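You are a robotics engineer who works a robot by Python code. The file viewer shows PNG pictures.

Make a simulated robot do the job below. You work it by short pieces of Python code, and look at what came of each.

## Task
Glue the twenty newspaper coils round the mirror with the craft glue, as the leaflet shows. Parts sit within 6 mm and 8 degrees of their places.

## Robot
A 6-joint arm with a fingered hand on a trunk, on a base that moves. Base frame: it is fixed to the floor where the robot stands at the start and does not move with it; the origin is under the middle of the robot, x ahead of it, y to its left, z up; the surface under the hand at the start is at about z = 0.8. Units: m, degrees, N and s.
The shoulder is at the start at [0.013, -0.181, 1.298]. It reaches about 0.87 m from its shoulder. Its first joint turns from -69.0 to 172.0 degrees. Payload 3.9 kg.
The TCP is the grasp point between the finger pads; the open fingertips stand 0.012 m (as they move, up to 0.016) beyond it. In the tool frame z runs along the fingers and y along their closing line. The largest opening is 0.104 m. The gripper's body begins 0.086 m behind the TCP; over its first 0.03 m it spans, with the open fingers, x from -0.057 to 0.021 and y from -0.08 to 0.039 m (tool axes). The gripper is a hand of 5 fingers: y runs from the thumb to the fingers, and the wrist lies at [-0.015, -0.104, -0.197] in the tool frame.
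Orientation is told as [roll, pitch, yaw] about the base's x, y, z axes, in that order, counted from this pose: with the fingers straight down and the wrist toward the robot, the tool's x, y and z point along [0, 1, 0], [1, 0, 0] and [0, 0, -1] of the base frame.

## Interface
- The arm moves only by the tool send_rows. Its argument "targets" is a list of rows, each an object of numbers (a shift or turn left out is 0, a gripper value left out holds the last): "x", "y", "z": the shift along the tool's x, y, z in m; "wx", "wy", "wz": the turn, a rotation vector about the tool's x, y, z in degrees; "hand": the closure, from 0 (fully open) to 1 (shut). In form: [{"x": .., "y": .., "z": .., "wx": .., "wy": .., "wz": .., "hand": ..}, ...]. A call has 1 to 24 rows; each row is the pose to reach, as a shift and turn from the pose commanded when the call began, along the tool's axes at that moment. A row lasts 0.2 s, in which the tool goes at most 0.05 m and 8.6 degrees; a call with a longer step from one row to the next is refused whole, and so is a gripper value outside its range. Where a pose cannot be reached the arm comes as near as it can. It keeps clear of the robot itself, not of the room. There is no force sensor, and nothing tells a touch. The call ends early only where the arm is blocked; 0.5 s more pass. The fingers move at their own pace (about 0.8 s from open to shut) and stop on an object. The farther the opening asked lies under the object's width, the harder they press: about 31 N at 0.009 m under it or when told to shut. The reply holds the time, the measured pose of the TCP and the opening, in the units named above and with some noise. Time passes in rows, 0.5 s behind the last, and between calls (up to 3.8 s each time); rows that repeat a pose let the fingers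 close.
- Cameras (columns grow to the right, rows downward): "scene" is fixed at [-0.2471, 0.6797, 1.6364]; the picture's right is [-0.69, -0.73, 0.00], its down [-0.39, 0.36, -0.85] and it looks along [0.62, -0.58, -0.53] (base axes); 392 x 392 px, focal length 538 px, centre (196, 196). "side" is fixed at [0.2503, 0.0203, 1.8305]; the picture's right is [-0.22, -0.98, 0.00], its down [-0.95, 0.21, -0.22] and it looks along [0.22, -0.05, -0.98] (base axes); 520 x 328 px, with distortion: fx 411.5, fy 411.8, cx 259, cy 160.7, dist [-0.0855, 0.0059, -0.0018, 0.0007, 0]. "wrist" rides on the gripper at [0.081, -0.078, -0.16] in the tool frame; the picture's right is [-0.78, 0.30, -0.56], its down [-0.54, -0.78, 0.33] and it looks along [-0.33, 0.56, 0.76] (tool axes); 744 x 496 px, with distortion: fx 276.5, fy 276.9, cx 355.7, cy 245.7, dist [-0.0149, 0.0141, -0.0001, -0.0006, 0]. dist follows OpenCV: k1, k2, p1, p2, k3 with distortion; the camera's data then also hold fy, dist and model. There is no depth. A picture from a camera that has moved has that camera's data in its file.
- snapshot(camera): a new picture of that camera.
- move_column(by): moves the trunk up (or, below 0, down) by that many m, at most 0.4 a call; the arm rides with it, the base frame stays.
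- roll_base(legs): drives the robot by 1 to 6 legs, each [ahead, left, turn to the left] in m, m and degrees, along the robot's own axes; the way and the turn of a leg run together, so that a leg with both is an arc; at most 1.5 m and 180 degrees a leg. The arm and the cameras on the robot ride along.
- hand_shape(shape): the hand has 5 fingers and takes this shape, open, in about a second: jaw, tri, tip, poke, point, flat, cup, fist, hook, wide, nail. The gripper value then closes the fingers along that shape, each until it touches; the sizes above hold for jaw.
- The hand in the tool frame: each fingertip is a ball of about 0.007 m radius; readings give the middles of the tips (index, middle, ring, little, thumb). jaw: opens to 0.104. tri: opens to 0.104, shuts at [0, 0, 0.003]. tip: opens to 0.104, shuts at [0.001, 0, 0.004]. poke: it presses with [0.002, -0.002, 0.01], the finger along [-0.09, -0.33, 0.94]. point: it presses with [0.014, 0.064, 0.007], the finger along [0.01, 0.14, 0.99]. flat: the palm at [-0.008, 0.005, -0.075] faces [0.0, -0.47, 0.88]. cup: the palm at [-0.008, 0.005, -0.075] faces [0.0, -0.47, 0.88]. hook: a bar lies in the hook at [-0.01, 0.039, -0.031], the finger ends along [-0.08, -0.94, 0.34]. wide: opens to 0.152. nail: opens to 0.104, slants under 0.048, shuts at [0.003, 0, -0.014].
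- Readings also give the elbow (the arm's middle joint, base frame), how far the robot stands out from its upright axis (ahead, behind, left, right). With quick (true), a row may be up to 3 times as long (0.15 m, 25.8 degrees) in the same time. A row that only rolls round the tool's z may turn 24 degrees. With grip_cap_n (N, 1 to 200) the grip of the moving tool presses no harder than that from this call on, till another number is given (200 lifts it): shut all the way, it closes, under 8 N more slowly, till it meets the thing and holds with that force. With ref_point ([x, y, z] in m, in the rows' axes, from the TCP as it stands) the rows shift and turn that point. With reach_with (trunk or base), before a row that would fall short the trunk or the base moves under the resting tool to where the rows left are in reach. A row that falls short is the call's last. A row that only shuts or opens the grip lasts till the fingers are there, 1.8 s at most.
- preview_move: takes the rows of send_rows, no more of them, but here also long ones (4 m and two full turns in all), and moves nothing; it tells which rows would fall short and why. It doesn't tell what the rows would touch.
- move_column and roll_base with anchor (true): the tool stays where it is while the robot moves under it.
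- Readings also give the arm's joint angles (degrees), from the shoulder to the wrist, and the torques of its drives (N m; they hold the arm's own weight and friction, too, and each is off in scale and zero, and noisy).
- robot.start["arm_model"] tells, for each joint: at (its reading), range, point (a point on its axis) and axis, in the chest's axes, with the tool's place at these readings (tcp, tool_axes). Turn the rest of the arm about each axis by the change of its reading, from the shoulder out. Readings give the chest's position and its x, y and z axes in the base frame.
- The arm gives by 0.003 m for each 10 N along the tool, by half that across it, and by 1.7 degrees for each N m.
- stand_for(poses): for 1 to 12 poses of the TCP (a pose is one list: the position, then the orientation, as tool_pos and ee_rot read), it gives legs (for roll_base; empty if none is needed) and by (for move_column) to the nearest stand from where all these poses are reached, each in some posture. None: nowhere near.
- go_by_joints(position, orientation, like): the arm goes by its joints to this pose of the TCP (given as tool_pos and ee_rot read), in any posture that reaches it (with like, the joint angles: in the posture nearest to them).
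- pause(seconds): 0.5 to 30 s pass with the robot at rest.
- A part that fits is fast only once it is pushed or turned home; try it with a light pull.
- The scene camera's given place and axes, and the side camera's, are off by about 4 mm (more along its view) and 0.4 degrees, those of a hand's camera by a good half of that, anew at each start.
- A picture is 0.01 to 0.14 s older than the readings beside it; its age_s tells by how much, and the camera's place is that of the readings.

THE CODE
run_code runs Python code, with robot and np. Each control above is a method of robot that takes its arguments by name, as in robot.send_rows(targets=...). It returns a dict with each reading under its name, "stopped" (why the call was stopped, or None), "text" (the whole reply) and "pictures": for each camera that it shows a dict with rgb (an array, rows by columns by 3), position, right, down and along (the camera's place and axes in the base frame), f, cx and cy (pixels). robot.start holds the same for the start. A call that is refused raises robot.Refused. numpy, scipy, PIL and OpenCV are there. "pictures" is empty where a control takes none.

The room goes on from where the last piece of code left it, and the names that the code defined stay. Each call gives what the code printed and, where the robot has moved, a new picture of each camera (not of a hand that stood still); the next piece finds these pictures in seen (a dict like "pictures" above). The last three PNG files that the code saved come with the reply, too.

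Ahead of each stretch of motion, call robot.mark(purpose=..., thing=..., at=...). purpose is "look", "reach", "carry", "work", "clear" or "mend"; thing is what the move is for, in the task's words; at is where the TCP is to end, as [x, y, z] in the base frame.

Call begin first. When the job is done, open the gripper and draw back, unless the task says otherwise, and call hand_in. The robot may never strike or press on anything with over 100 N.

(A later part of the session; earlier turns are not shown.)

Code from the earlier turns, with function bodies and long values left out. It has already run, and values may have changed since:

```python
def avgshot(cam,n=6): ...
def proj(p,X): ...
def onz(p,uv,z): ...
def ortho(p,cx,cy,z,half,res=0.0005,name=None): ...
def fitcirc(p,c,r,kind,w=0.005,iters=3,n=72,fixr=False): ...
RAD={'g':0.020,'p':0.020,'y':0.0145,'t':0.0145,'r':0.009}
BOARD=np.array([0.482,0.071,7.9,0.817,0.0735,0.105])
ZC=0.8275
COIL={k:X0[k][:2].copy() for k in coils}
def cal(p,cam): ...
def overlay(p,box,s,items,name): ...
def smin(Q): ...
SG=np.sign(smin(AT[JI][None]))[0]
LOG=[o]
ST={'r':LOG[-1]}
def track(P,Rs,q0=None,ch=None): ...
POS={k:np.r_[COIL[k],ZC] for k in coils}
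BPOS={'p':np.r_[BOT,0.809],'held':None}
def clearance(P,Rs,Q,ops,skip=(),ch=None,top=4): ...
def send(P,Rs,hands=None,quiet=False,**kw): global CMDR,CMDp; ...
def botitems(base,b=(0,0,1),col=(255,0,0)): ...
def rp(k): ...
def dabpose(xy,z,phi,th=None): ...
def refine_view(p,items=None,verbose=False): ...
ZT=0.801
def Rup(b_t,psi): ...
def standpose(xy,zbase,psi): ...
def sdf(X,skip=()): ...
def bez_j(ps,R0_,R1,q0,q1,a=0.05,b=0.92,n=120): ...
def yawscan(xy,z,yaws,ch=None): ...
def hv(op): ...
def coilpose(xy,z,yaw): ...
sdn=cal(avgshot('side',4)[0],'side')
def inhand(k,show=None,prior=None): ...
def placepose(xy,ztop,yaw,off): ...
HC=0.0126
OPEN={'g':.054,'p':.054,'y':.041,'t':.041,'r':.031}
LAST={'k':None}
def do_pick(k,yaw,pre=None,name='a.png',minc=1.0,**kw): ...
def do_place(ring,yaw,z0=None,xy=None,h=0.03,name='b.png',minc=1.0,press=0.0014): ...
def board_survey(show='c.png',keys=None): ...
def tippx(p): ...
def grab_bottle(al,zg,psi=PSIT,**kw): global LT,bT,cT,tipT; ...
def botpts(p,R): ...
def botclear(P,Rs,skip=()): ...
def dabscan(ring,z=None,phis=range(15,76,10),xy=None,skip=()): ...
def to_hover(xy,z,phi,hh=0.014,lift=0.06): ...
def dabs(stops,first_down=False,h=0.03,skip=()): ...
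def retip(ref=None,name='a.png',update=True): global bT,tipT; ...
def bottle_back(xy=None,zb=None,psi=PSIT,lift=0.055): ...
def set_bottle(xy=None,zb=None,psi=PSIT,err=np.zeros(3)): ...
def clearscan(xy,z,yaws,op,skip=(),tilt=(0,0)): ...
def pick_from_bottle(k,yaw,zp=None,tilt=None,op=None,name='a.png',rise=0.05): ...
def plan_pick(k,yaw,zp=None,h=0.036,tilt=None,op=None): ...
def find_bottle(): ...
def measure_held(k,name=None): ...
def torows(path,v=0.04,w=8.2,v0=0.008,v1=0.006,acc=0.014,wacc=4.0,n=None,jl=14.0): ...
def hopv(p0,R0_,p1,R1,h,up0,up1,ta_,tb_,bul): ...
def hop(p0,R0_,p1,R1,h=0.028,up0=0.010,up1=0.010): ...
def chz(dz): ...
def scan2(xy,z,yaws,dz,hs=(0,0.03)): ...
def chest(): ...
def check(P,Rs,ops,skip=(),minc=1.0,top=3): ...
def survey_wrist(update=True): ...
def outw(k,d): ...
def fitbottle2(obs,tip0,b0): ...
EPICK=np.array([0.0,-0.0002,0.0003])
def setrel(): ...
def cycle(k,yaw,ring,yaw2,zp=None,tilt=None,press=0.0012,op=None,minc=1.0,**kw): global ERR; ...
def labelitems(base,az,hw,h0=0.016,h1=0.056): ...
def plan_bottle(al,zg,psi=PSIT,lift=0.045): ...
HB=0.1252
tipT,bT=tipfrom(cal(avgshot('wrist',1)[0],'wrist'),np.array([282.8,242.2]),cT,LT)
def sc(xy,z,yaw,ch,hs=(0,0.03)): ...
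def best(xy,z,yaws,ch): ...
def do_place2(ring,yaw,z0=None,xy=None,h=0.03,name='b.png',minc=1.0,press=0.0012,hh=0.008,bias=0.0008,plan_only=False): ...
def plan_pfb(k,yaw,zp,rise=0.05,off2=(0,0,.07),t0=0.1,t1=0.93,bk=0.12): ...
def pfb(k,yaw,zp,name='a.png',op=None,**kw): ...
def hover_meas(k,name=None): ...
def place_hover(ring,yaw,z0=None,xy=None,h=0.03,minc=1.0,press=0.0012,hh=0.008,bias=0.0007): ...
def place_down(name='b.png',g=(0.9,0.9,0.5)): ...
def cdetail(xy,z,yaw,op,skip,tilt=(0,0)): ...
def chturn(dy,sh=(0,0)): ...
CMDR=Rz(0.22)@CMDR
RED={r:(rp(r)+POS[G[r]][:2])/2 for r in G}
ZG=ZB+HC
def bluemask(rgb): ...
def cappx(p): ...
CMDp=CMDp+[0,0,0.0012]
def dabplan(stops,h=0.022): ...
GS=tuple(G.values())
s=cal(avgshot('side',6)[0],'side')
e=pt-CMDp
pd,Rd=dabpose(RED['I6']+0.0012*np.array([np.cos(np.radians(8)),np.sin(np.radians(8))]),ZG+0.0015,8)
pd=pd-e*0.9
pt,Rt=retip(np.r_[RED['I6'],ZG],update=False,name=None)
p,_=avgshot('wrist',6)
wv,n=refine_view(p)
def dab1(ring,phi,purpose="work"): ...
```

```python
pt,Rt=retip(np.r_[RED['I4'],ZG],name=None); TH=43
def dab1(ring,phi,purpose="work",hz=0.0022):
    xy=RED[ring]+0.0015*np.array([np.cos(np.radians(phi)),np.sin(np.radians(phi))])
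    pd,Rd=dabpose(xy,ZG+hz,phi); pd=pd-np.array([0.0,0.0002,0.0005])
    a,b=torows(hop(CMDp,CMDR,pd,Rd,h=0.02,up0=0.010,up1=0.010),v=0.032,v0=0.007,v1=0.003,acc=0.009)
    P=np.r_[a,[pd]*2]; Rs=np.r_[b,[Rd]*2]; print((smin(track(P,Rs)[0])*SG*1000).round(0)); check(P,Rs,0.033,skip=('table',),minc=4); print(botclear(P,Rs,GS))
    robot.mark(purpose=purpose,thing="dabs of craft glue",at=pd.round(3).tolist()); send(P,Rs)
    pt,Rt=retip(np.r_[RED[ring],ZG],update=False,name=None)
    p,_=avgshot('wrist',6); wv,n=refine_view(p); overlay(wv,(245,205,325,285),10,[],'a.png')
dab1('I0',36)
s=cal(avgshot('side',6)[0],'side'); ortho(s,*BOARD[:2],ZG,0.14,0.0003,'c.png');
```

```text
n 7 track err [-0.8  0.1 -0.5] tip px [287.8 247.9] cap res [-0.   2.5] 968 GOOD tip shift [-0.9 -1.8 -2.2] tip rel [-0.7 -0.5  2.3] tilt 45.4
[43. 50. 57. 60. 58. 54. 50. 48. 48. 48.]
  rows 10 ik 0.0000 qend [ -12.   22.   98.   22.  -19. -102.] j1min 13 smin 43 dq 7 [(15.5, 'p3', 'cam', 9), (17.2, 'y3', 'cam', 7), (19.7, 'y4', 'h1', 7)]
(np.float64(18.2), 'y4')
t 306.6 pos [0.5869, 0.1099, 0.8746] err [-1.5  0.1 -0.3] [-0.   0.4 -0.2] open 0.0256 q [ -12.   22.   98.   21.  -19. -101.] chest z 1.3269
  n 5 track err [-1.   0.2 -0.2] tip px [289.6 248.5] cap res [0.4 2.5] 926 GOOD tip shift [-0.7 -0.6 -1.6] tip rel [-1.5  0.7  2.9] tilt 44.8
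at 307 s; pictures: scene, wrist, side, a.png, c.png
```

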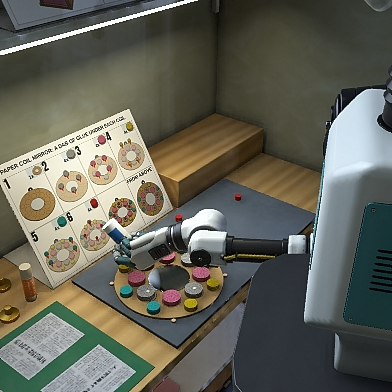

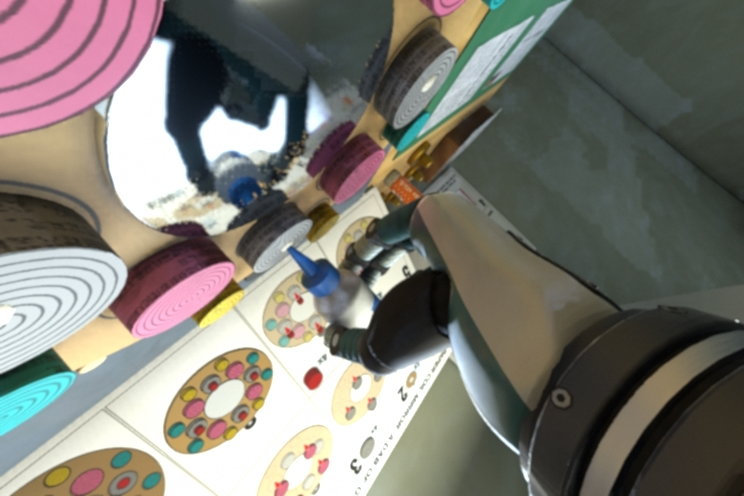

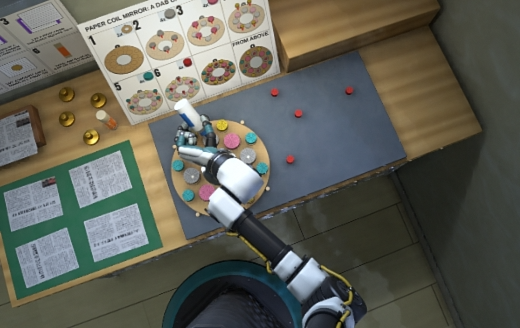

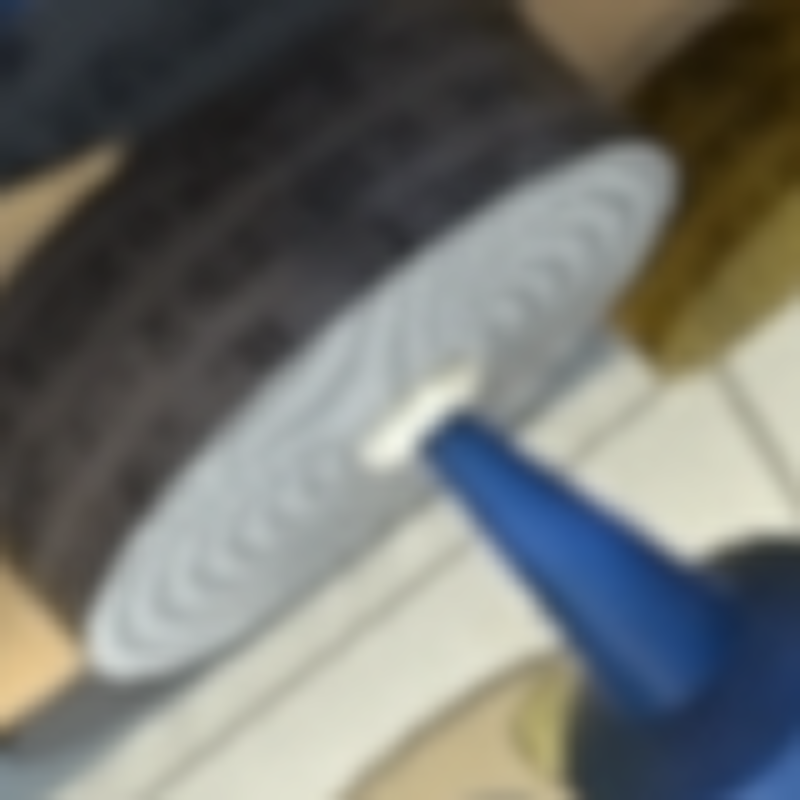

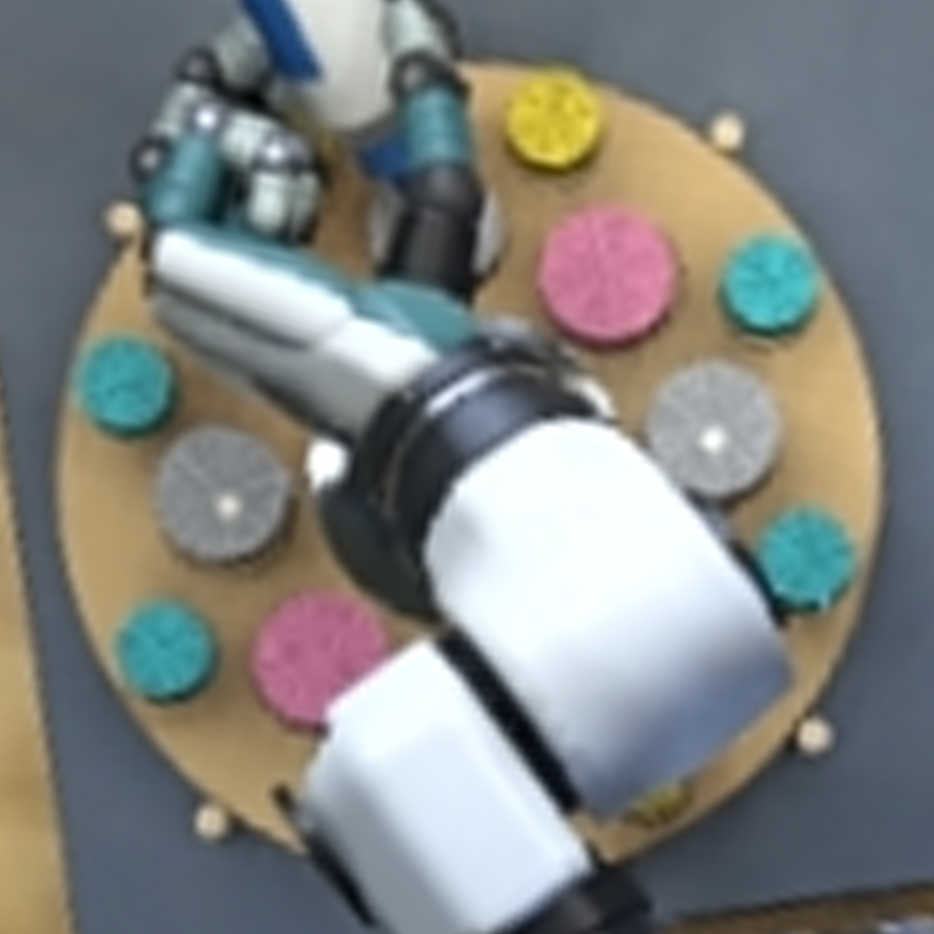

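```python
p,_=avgshot('wrist',4); wv,n=refine_view(p); print('dab I0 off',((onz(wv,np.array([287.0,246.8]),ZG+0.0005)[0][:2]-RED['I0'])*1e3).round(1))
pt,Rt=retip(np.r_[RED['I0'],ZG],name=None); print(tipT,bT,np.array(ST['r']['fingertips'])[[0,1,4]])
pt,Rt=bottle_back()
```

```text
dab I0 off [1.3 1.7]
  n 6 track err [-0.9  0.1 -0.2] tip px [289.6 248.5] cap res [0.1 2.4] 922 GOOD tip shift [-0.7 -0.6 -1.6] tip rel [-1.4  0.7  2.9] tilt 44.8
[ 0.0567 -0.0063 -0.0244] [ 0.9101 -0.0631 -0.4095] [[ 0.0077  0.0171  0.004 ]
 [-0.0084  0.0183  0.0037]
 [-0.0017 -0.0282  0.0029]]
  rows 24 ik 0.0000 qend [  5.  23.  85.  71. -33.  24.] j1min 23 smin 43 dq 9 [(28.3, 'p3', 'cam', 0), (29.3, 'y3', 'cam', 0), (32.8, 'y4', 'h1', 0)]
  bottle clear (np.float64(19.6), 'g3')
t 311.9 pos [0.5651, 0.2535, 0.8761] err [-0.9 -0.2 -0.1] [-0.1  0.2 -0.2] open 0.0269 q [  4.  23.  85.  72. -33.  24.] chest z 1.3272
  n 1 track err [ 0.2 -1.1 -0.6] tip px [289.  247.1] cap res [-0.7  1.8] 1123 GOOD tip shift [0.5 1.1 1. ] tip rel None tilt 1.5
  base [0.5627 0.2522 0.8124] axis [0.0169 0.0192 0.9997]
at 312 s; pictures: scene, wrist, side, a.png, b.png
```

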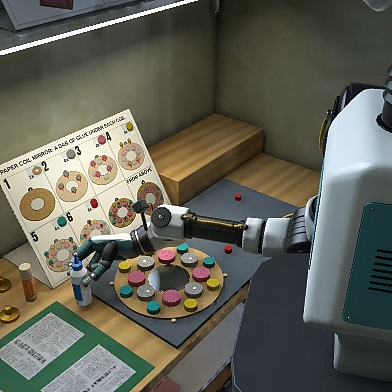

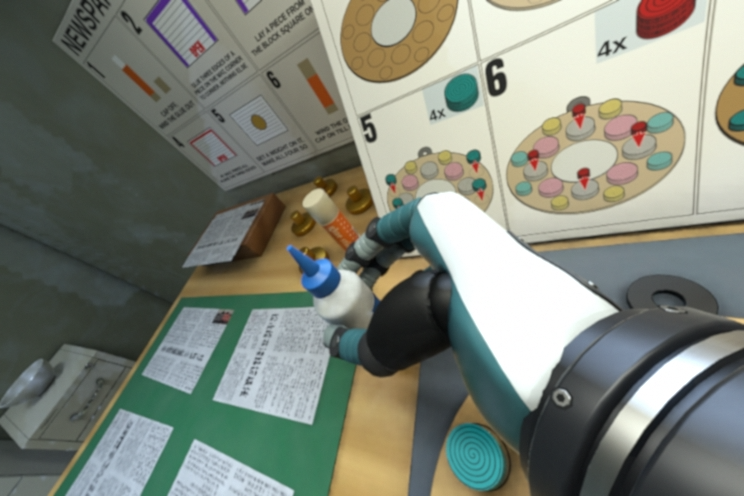

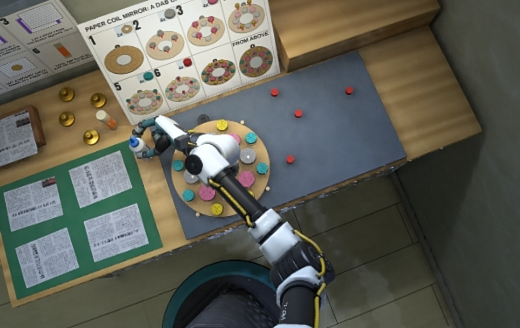

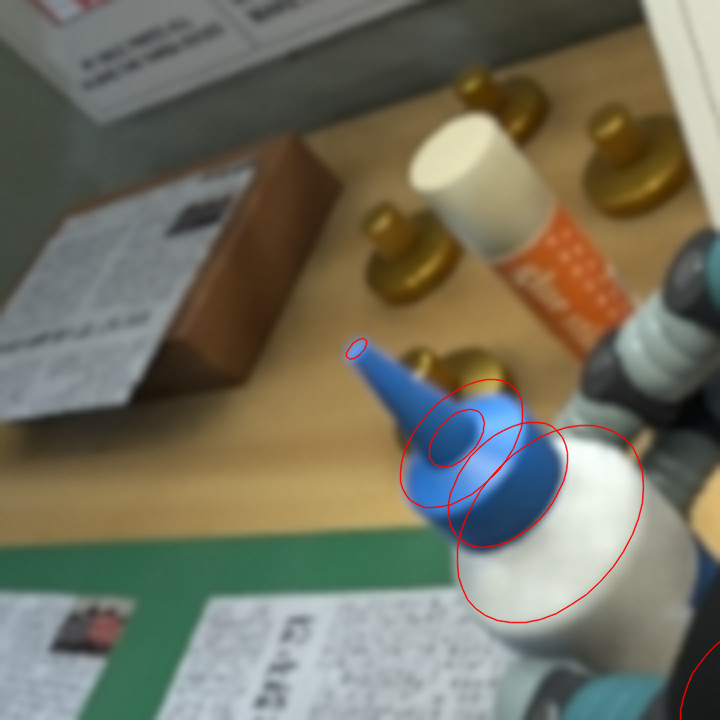

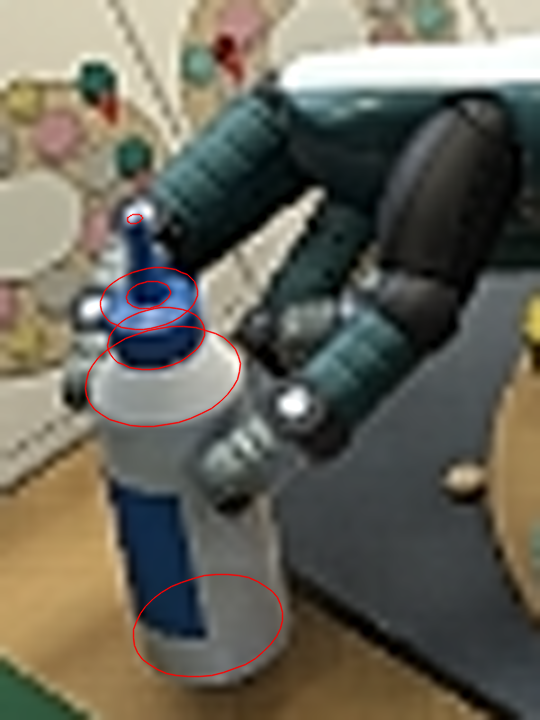

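```python
set_bottle(err=(pt-CMDp)*0.7-[0,0,0.0003])
s=cal(avgshot('side',6)[0],'side'); ortho(s,*BOARD[:2],ZG,0.14,0.0003,'c.png')
print(ST['r']['joint torques'],LOG[-2]['joint torques'])
```

```text
t 314.0 pos [0.5652, 0.256, 0.8645] err [-0.6  1.5 -0.2] [ 0.1 -0.1  0. ] open 0.0664 q [  5.  23.  82.  79. -32.  16.] chest z 1.3272
  tip at [0.5579 0.2524 0.9262]
[12.52, 9.54, -0.14, 8.2, -0.06, 0.44, -0.05] [12.7, 9.53, -0.09, 9.02, -0.19, 0.55, 0.05]
at 314 s; pictures: scene, wrist, side, a.png, c.png
```

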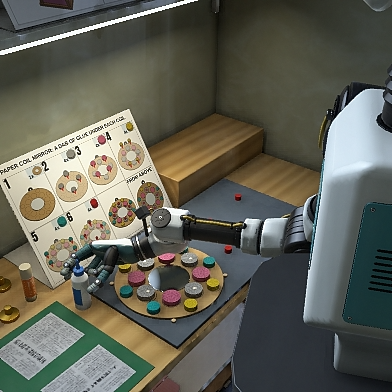

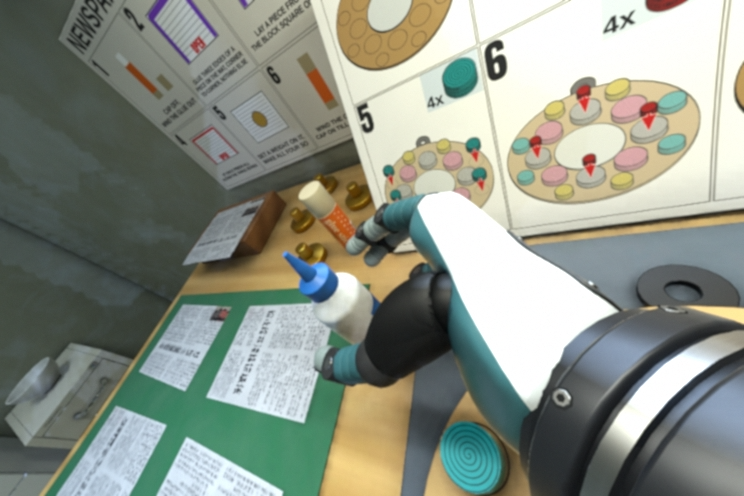

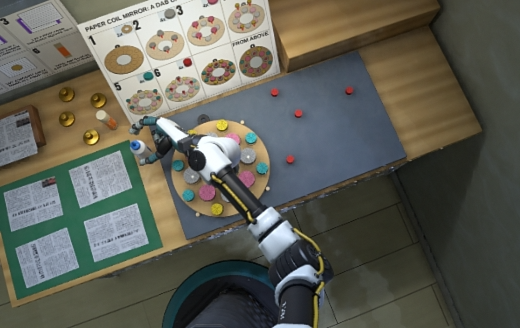

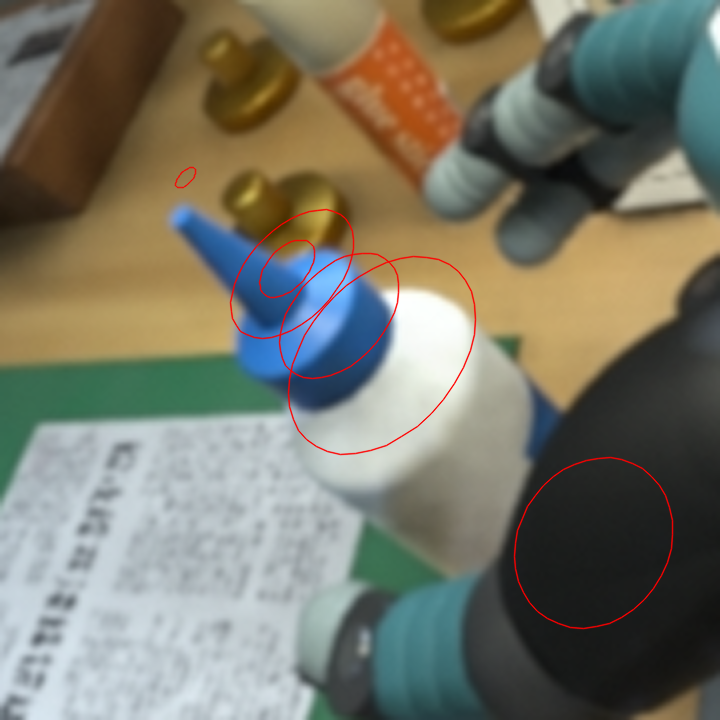

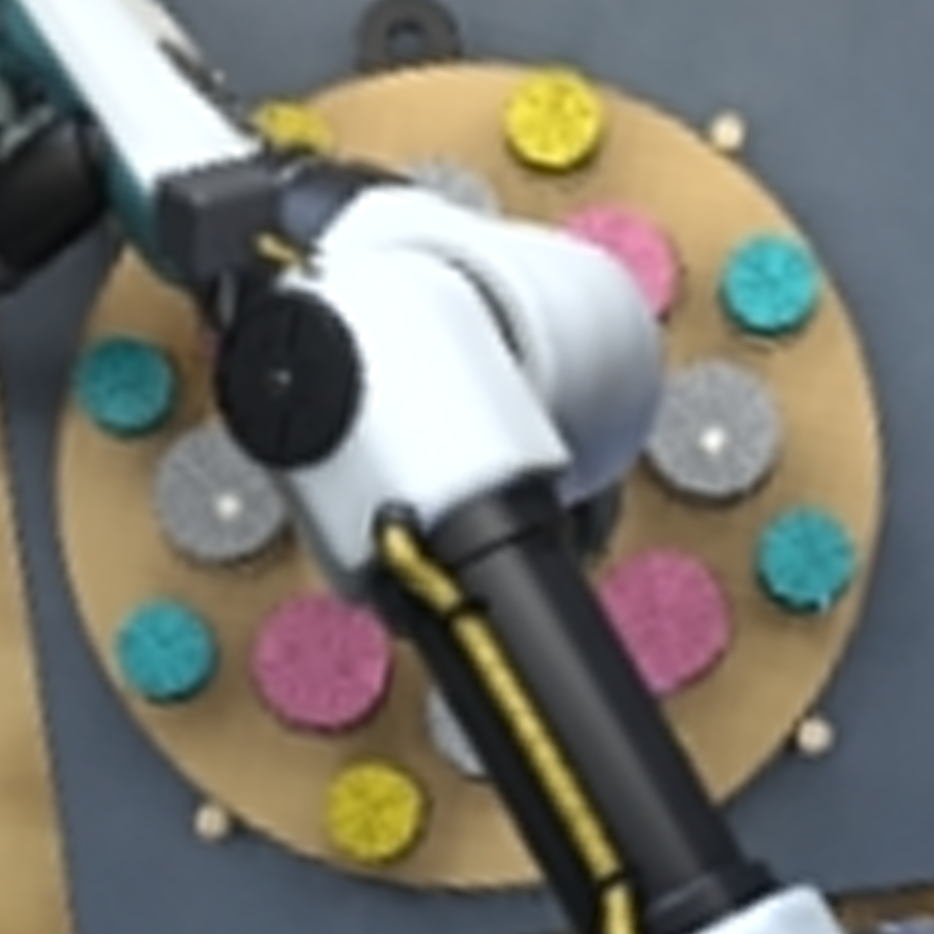

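```python
p,_=avgshot('wrist',4); wv,n=refine_view(p); uv,d=tippx(p); T=onz(wv,uv,ZT+HB)[0]; print('tip',T,uv)
overlay(wv,(240,200,420,380),4,botitems(np.r_[T[:2],ZT]),'a.png')
overlay(cal(avgshot('scene',4)[0],'scene'),(50,240,120,320),9,botitems(np.r_[T[:2],ZT]),'b.png')
overlay(cal(avgshot('side',4)[0],'side'),(115,125,175,175),12,botitems(np.r_[T[:2],ZT]),'c.png')
```

```text
tip [0.5579 0.2525 0.9262] [284.6847 253.772 ]
at 314 s; pictures: a.png, b.png, c.png
```

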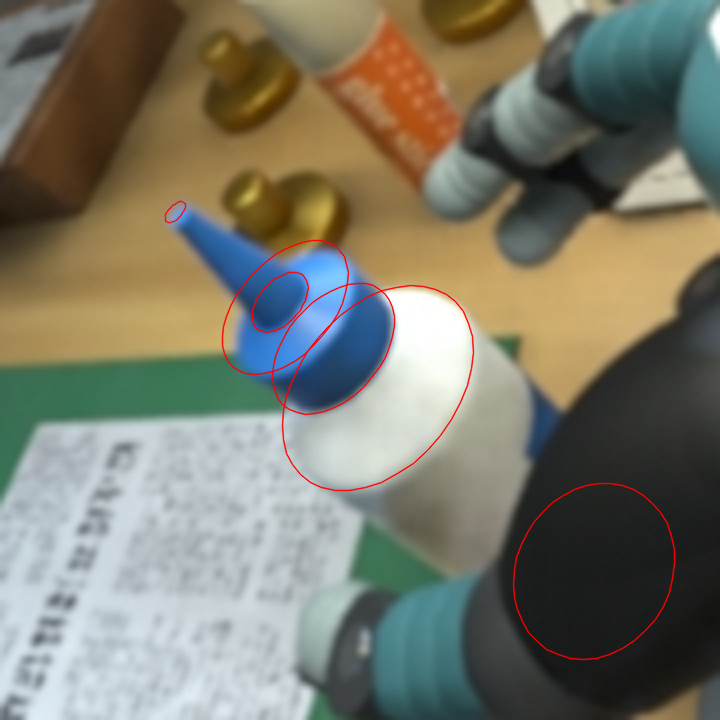

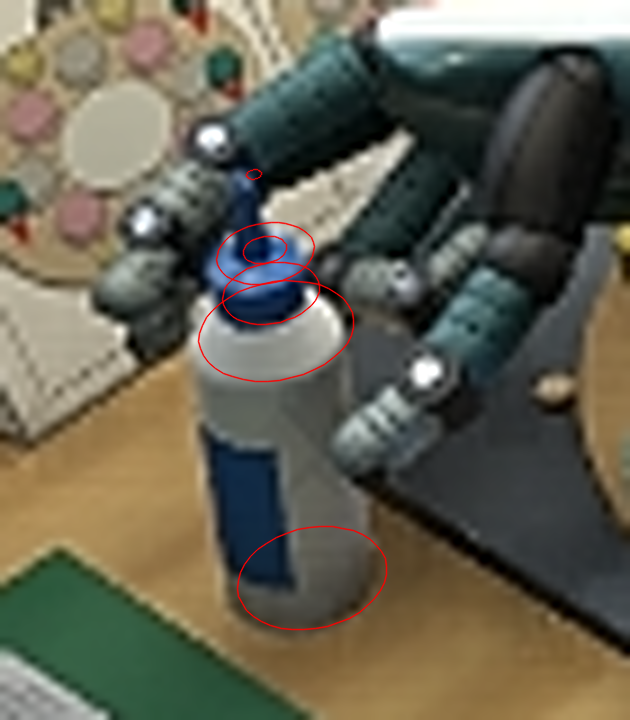

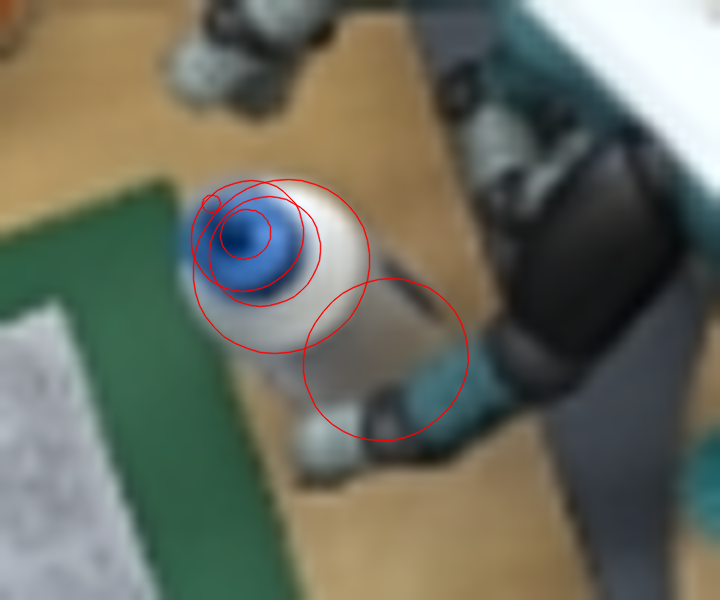

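```python
BPOS['p']=np.array([0.5588,0.2545,ZT])
s=cal(avgshot('side',8)[0],'side')
for k in ['r1','r2','r3','r4']:
    f=fitcirc(s,POS[k],RAD[k[0]],'edge',w=0.004,fixr=True); print(k,POS[k].round(4),None if f is None else (((f['c']-POS[k])*1e3).round(1),round(f['inl'],2)))
Y=list(range(-60,61,10))
for k in ['r1','r2','r3','r4']:
    print(k,'clear',clearscan(POS[k][:2],ZC+0.0009,Y,0.032,skip=(k,))); print('   reach',scan2(POS[k][:2],ZC,Y,0.0))
for r in ('I0','I2','I4','I6'): print(r,scan2(RED[r],ZG+HC,Y,0.0))
```

```text
r1 [ 0.6472 -0.1063  0.8228] (array([-0.1,  0.2,  0. ]), 0.65)
r2 [ 0.6599 -0.2835  0.8228] None
r3 [ 0.5769 -0.1536  0.8228] (array([0.1, 0.2, 0. ]), 0.74)
r4 [ 0.4629 -0.1045  0.8228] (array([0.4, 0.1, 0. ]), 0.62)
r1 clear  -60:10 -50:8 -40:10 -30:8 -20:11 -10:16 0:9 10:5 20:5 30:8 40:10 50:15 60:22
   reach -60:73 -50:80 -40:85 -30:85 -20:82 -10:74 0:65 10:58 20:53 30:49 40:44 50:33 60:-99
r2 clear  -60:19 -50:12 -40:7 -30:2 -20:-1 -10:-3 0:-3 10:-3 20:-3 30:-3 40:-2 50:-4 60:-5
   reach -60:14 -50:31 -40:36 -30:36 -20:31 -10:23 0:-99 10:-99 20:-99 30:-99 40:-99 50:-99 60:-99
r3 clear  -60:65 -50:61 -40:56 -30:51 -20:46 -10:41 0:37 10:35 20:34 30:35 40:35 50:34 60:35
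   reach -60:72 -50:70 -40:66 -30:61 -20:54 -10:46 0:37 10:29 20:25 30:25 40:36 50:42 60:41
r4 clear  -60:32 -50:34 -40:37 -30:41 -20:44 -10:48 0:52 10:47 20:43 30:38 40:32 50:27 60:22
   reach -60:58 -50:53 -40:46 -30:36 -20:18 -10:-99 0:-99 10:-99 20:-99 30:-99 40:-99 50:-99 60:-99
I0 -60:31 -50:34 -40:38 -30:43 -20:50 -10:58 0:68 10:78 20:86 30:84 40:81 50:80 60:79
I2 -60:-11 -50:-10 -40:-9 -30:-5 -20:0 -10:6 0:15 10:26 20:38 30:51 40:64 50:76 60:75
I4 -60:4 -50:6 -40:10 -30:16 -20:24 -10:36 0:49 10:51 20:49 30:49 40:47 50:43 60:39
I6 -60:39 -50:56 -40:71 -30:75 -20:70 -10:64 0:58 10:51 20:43 30:35 40:28 50:25 60:29
at 314 s; pictures: none, as the robot has not moved
```

```python
ortho(s,0.64,-0.26,ZC,0.06,0.0002,'c.png')
ERR=EPICK
for yaw in (40,45,50):
  for off2 in ((0,0,.07),(0.02,0.02,.06)):
    a,b_,pg,R,qg=plan_pfb('r3',yaw,ZC+0.0009,off2=off2); Q,E=track(a,b_); sm=smin(Q)*SG*1000
    print(yaw,off2,len(a),'E %.4f'%E.max(),'smin',sm.round(0),Q[-1].round(0),clearance(a,b_,Q,np.array([.066]*4+[.032]*(len(a)-4)),('r3','table','board'),top=3))
```

```text
40 (0, 0, 0.07) 14 E 0.0000 smin [40. 39. 40. 40. 40. 38. 36. 33. 30. 29. 33. 38. 41. 42.] [-16.  63.  73.  94. -35. -40.] [(8.2, 'bottle', 'h8', 0), (18.7, 'y4', 'h26', 1), (31.8, 'p1', 'h15', 0)]
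40 (0.02, 0.02, 0.06) 14 E 0.0000 smin [40. 39. 40. 41. 41. 40. 39. 38. 37. 37. 39. 40. 41. 42.] [-16.  63.  73.  94. -35. -40.] [(8.1, 'bottle', 'h8', 0), (18.7, 'y4', 'h26', 1), (31.7, 'p1', 'h15', 0)]
45 (0, 0, 0.07) 14 E 0.0000 smin [40. 38. 40. 41. 41. 40. 38. 37. 36. 35. 37. 44. 45. 45.] [-13.  63.  70.  98. -40. -50.] [(8.3, 'bottle', 'h8', 0), (18.6, 'y4', 'h26', 1), (31.9, 'p1', 'h15', 0)]
45 (0.02, 0.02, 0.06) 14 E 0.0000 smin [40. 38. 40. 41. 42. 42. 41. 41. 42. 43. 44. 45. 45. 45.] [-13.  63.  70.  98. -40. -50.] [(8.2, 'bottle', 'h8', 0), (18.6, 'y4', 'h26', 1), (31.9, 'p1', 'h15', 0)]
50 (0, 0, 0.07) 15 E 0.0000 smin [40. 39. 40. 41. 42. 42. 42. 42. 42. 42. 39. 41. 44. 46. 46.] [ -9.  62.  66. 100. -45. -58.] [(8.1, 'bottle', 'h8', 0), (19.0, 'y4', 'h26', 1), (31.5, 'p1', 'h15', 0)]
50 (0.02, 0.02, 0.06) 15 E 0.0000 smin [40. 39. 40. 42. 43. 44. 44. 45. 46. 48. 47. 45. 45. 46. 46.] [ -9.  62.  66. 100. -45. -58.] [(8.0, 'bottle', 'h8', 0), (19.1, 'y4', 'h26', 1), (31.5, 'p1', 'h15', 0)]
at 314 s; pictures: c.png
```

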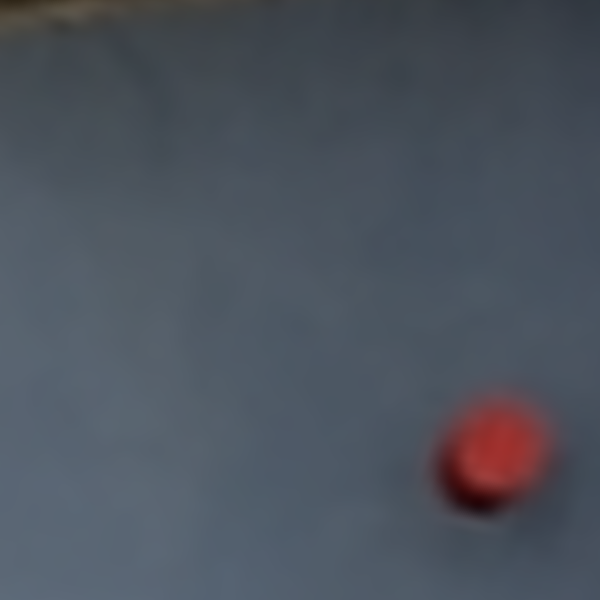

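```python
print(COIL['r2'] if 'r2' in COIL else COIL)
s0=cal(robot.start['pictures']['side'],'side'); 
A=ortho(s0,0.63,-0.28,ZC,0.08,0.0003,'a.png'); B=ortho(s,0.63,-0.28,ZC,0.08,0.0003,'b.png')
f=fitcirc(s,np.array([0.6114,-0.3006,ZC]),RAD['r'],'edge',w=0.004,fixr=True); print(f)
from PIL import Image
im=robot.start['pictures']['scene']['rgb']; Image.fromarray(im).resize((980,980),Image.LANCZOS).save('c.png')
```

```text
[ 0.6599 -0.2835]
{'c': array([ 0.6108, -0.2999,  0.8228]), 'r': 0.009, 'uv': array([349.5692,  89.9312]), 'inl': 0.6805555555555556, 'rms': 0.0005382593870320784}
at 314 s; pictures: a.png, b.png, c.png
```

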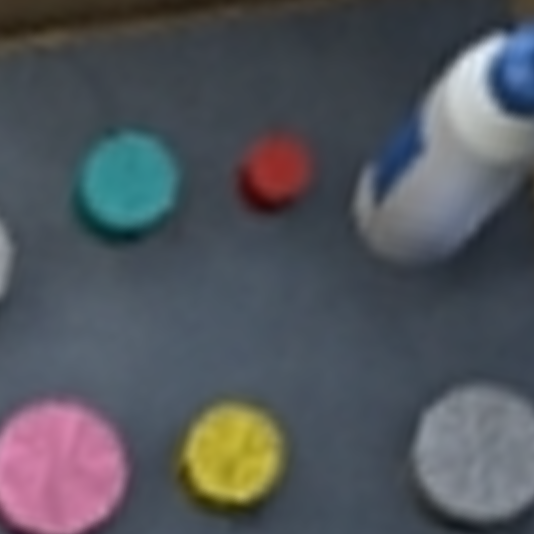

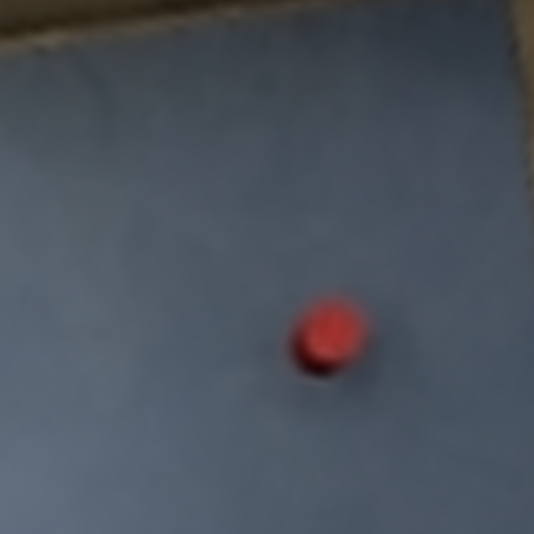

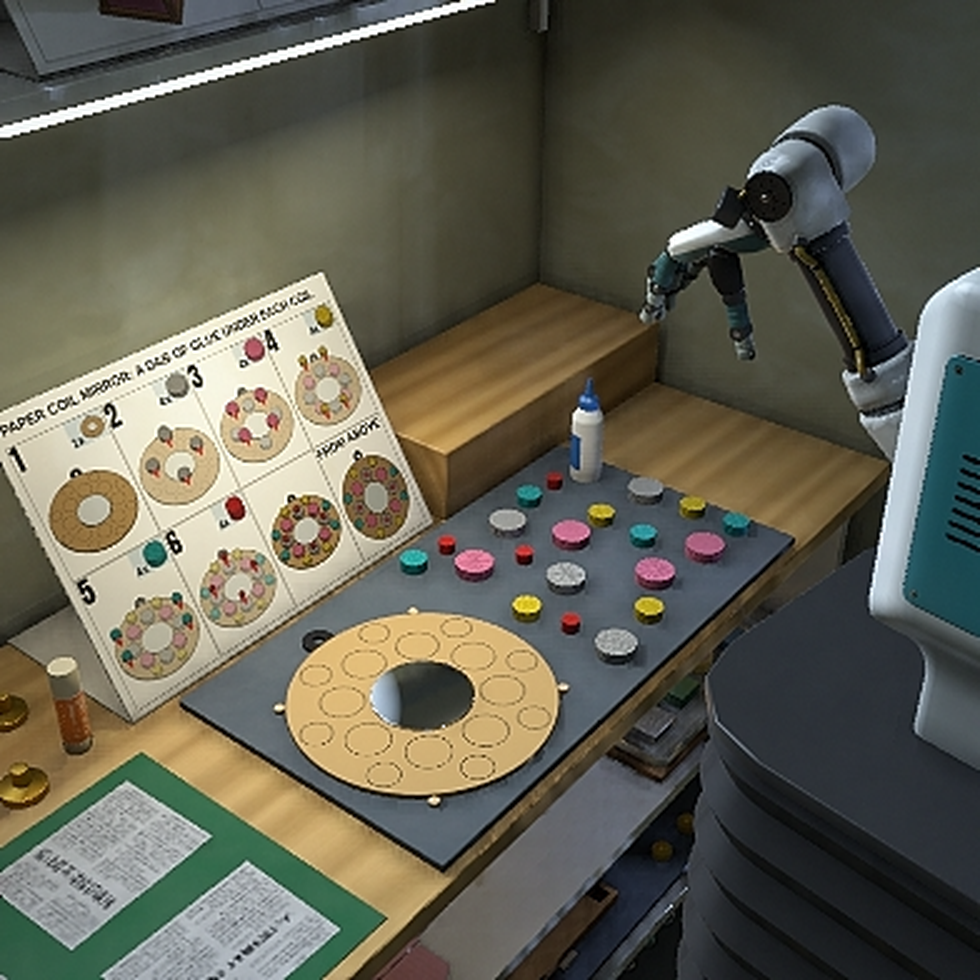

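```python
def redat(pic,xy):
    uv=proj(cal(pic,'side'),np.r_[xy,ZC])[0]; v=pic['rgb'][int(uv[1])-1:int(uv[1])+2,int(uv[0])-1:int(uv[0])+2].reshape(-1,3).mean(0); return v[0]>1.8*v[1]
out=[]
for i,o in enumerate(LOG):
    pic=o.get('pictures',{}).get('side')
    if pic is None: continue
    out.append((i,o['time_s'],int(redat(pic,(0.6599,-0.2835))),int(redat(pic,(0.6108,-0.2999)))))
print(len(LOG),out[:14]); ch=[out[j] for j in range(1,len(out)) if out[j][2:]!=out[j-1][2:]]; print(ch)
```

```text
93 []
[]
at 314 s; pictures: none, as the robot has not moved
```

```python
for i,o in enumerate(LOG):
    p_=np.array(o['tool_pos'])
    if np.linalg.norm(p_[:2]-[0.64,-0.29])<0.13: print(i,o['time_s'],p_,o['ee_rot'],o['opening'])
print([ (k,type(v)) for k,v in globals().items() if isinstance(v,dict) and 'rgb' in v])
for k,v in list(globals().items()):
    if isinstance(v,dict) and 'rgb' in v and v['rgb'].shape[1]==520:
        try: print(k,redat(v,(0.6599,-0.2835)),redat(v,(0.6108,-0.2999)))
        except Exception as e: print(k,e)
```

```text
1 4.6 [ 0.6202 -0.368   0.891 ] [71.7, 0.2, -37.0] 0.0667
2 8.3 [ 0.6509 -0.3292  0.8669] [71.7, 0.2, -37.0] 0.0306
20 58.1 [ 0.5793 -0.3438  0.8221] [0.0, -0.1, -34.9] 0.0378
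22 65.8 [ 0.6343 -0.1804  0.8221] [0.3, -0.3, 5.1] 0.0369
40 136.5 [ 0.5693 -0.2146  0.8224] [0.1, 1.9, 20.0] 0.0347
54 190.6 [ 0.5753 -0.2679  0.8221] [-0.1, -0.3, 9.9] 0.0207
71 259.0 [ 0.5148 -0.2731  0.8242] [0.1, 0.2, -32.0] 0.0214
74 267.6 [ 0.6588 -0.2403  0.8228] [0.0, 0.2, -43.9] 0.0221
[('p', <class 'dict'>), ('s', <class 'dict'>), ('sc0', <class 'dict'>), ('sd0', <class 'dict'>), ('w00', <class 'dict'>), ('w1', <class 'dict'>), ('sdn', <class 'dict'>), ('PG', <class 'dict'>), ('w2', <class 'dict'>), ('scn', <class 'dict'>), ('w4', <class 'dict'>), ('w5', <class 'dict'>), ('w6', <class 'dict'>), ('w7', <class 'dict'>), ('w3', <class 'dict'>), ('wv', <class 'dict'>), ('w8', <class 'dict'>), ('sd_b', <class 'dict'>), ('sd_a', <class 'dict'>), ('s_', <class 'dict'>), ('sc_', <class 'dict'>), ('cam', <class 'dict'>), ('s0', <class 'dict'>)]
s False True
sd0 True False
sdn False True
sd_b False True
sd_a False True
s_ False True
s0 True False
at 314 s; pictures: none, as the robot has not moved
```

```python
Image.fromarray(sdn['rgb'].astype(np.uint8)).resize((1040,656),Image.LANCZOS).save('a.png')
for o in LOG[:7]: print(o['time_s'],o['tool_pos'],o['ee_rot'],o['opening'])
```

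```text
0.9 [0.4847, -0.2942, 1.0657] [0.1, 0.0, -0.1] 0.102
4.6 [0.6202, -0.368, 0.891] [71.7, 0.2, -37.0] 0.0667
8.3 [0.6509, -0.3292, 0.8669] [71.7, 0.2, -37.0] 0.0306
11.8 [0.429, -0.2544, 0.936] [12.1, -35.7, 15.7] 0.0299
13.9 [0.4655, 0.1001, 0.9368] [12.1, -35.8, 36.9] 0.0299
17.3 [0.4391, 0.0895, 0.8858] [-79.9, 19.4, 99.7] 0.0298
18.3 [0.4386, 0.089, 0.8729] [-79.8, 19.4, 99.7] 0.0298
at 314 s; pictures: a.png
```

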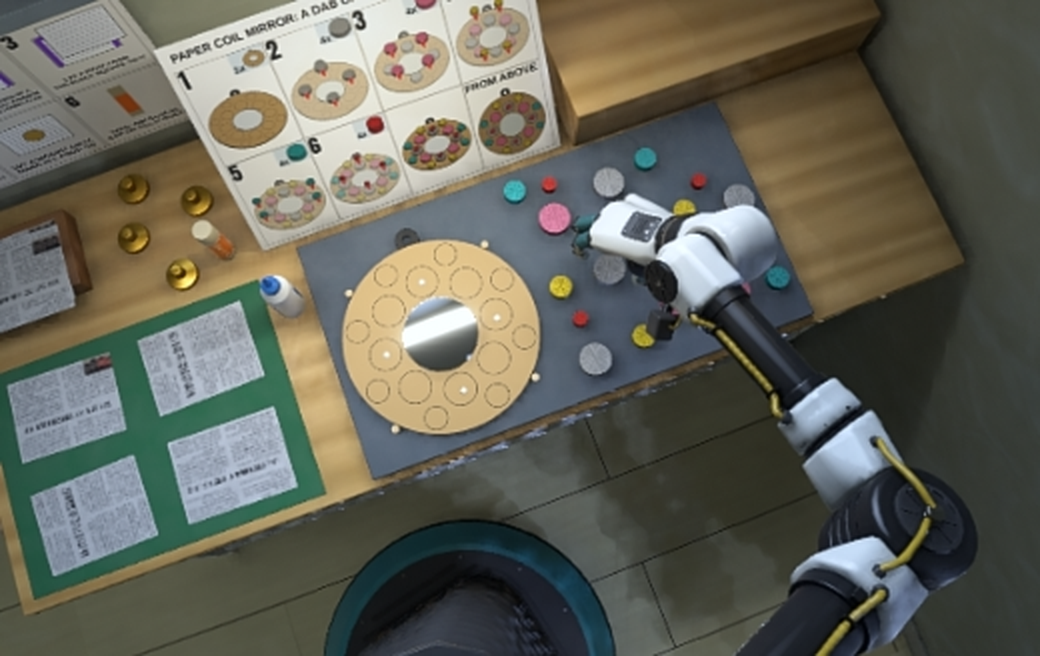

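```python
POS['r2']=np.array([0.6108,-0.2999,ZC]); Y=list(range(-60,41,10))
print('r2 clear',clearscan(POS['r2'][:2],ZC+0.0009,Y,0.032,skip=('r2',))); print('   reach',scan2(POS['r2'][:2],ZC,Y,0.0))
ERR=np.array([0.0,-0.0005,0.0002]); OPEN['r']=0.032
pfb('r3',45,ZC+0.0009,off2=(0.02,0.02,.06))
```

```text
r2 clear  -60:70 -50:63 -40:57 -30:53 -20:50 -10:48 0:48 10:48 20:47 30:48 40:46
   reach -60:53 -50:53 -40:49 -30:44 -20:36 -10:30 0:28 10:25 20:-99 30:-99 40:-99
pick r3
  rows 14 ik 0.0000 qend [-13.  63.  70.  98. -40. -50.] j1min 25 smin 38 dq 10 [(8.2, 'bottle', 'h8', 0), (18.6, 'y4', 'h26', 1), (31.9, 'p1', 'h15', 0)]
t 319.5 pos [0.5763, -0.1504, 0.8239] err [-1.2  1.6  0.4] [0.1 0.1 0.3] open 0.0098 q [-14.  63.  71.  98. -39. -50.] chest z 1.3267
  track err [-0.9  0.5 -0.1] in hand [-2.3 -0.4  0.6] inl 0.57 open 0.0098 tips y [ 0.0093  0.0125 -0.0151]
at 320 s; pictures: scene, wrist, side, a.png
```

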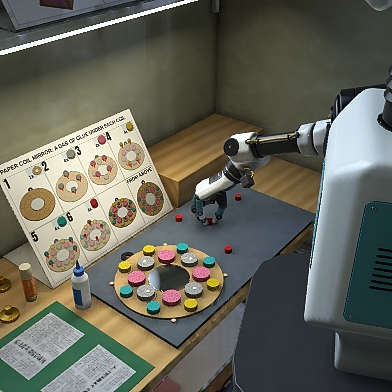

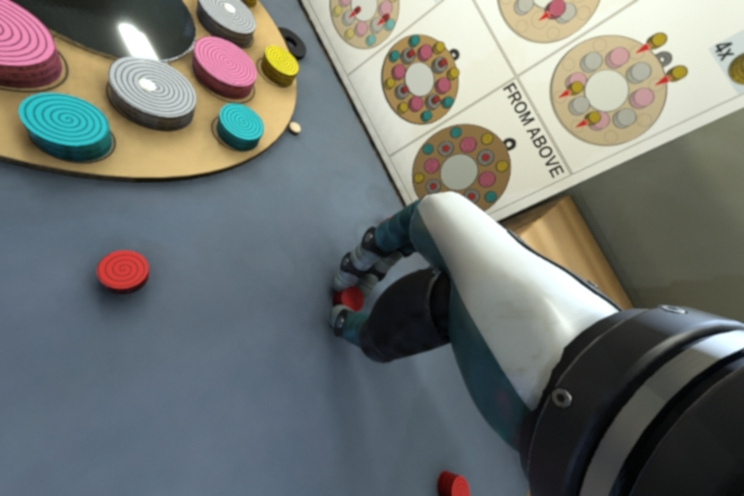

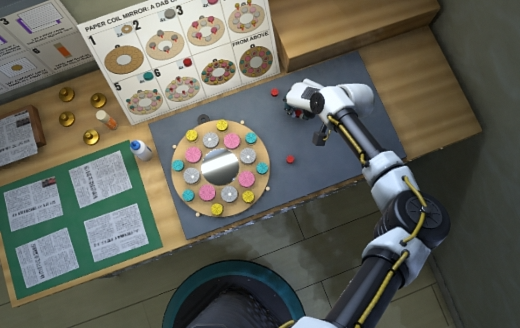

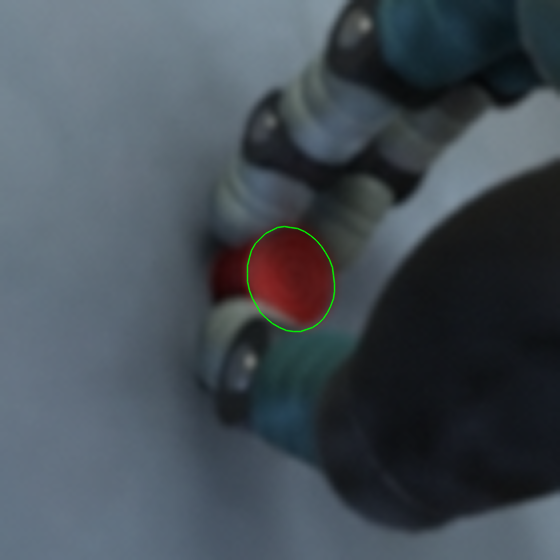

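```python
EPLACE=np.array([-0.0003,0.0,0.0005])
place_hover('I2',45,z0=ZG,xy=RED['I2'],h=0.026,hh=0.007,bias=0.0005)
```

```text
hop (0.03, 0.95, 0)
place r3 on I2
  rows 14 ik 0.0000 qend [ -9.  20. 111.  24. -64.  -6.] j1min 20 smin 31 dq 14 [(6.6, 't2', 'h4', 13), (12.5, 'p2', 'h8', 13), (14.6, 'p1', 'h4', 13)]
t 323.3 pos [0.4707, 0.1474, 0.8465] err [-0.4  0.7 -0.3] [0.1 0.1 0.3] open 0.0076 q [ -9.  21. 111.  25. -64.  -5.] chest z 1.3277
  hover in hand [-2.1 -0.5  0.6] inl 0.43 open 0.0076 tips y [ 0.0079  0.0125 -0.0142] track [ 1.2 -1.  -1.2]
  hover err [ 1.3 -0.9 -1.7]
at 323 s; pictures: scene, wrist, side, a.png
```

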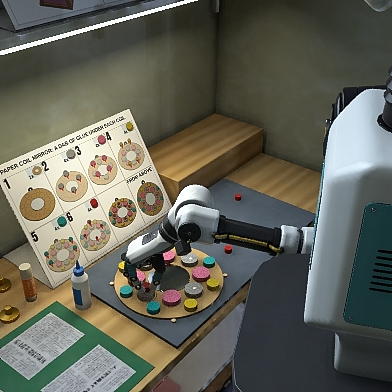

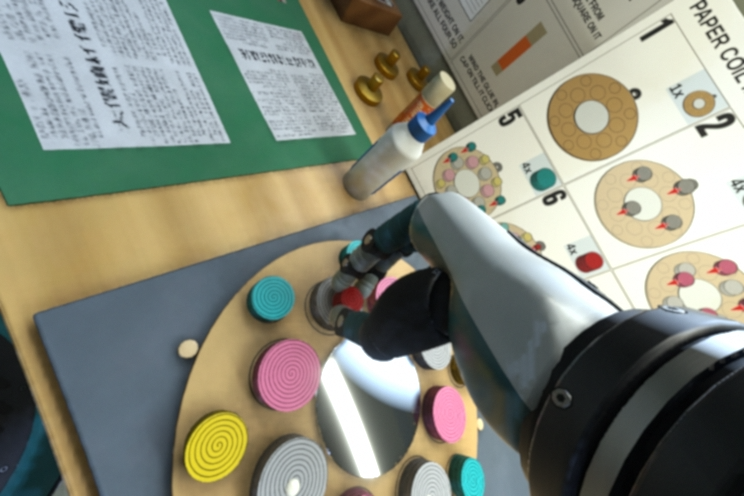

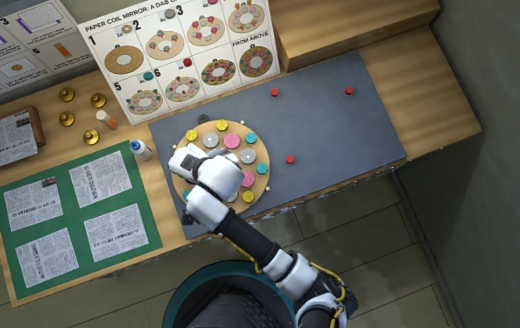

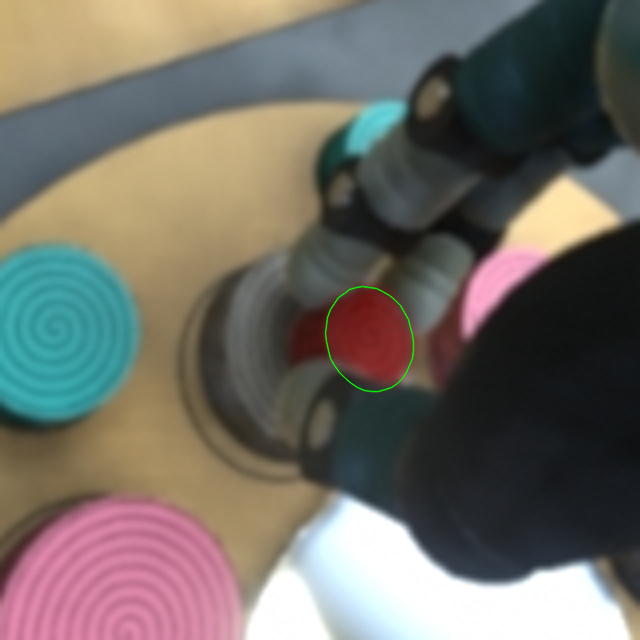

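```python
LAST['inl']=1; place_down(g=(0.9,0.9,0.3)); print(ST['r']['joint torques'],LOG[-2]['joint torques'])
```

```text
t 324.6 pos [0.4693, 0.1487, 0.8422] err [-0.6  1.2  1.9] [0.1 0.1 0.3] open 0.0079 q [ -9.  20. 111.  24. -64.  -6.] chest z 1.3277
  track [1.5 0.1 1.1] off ring [0.4 0.2] inl 0.43 open 0.0079 [ 0.0085  0.0125 -0.0142]
[7.75, 6.4, -0.12, 6.94, -0.66, 0.5, -0.03] [8.42, 7.08, -0.17, 8.38, -0.89, 0.52, 0.0]
at 325 s; pictures: scene, wrist, side, b.png
```

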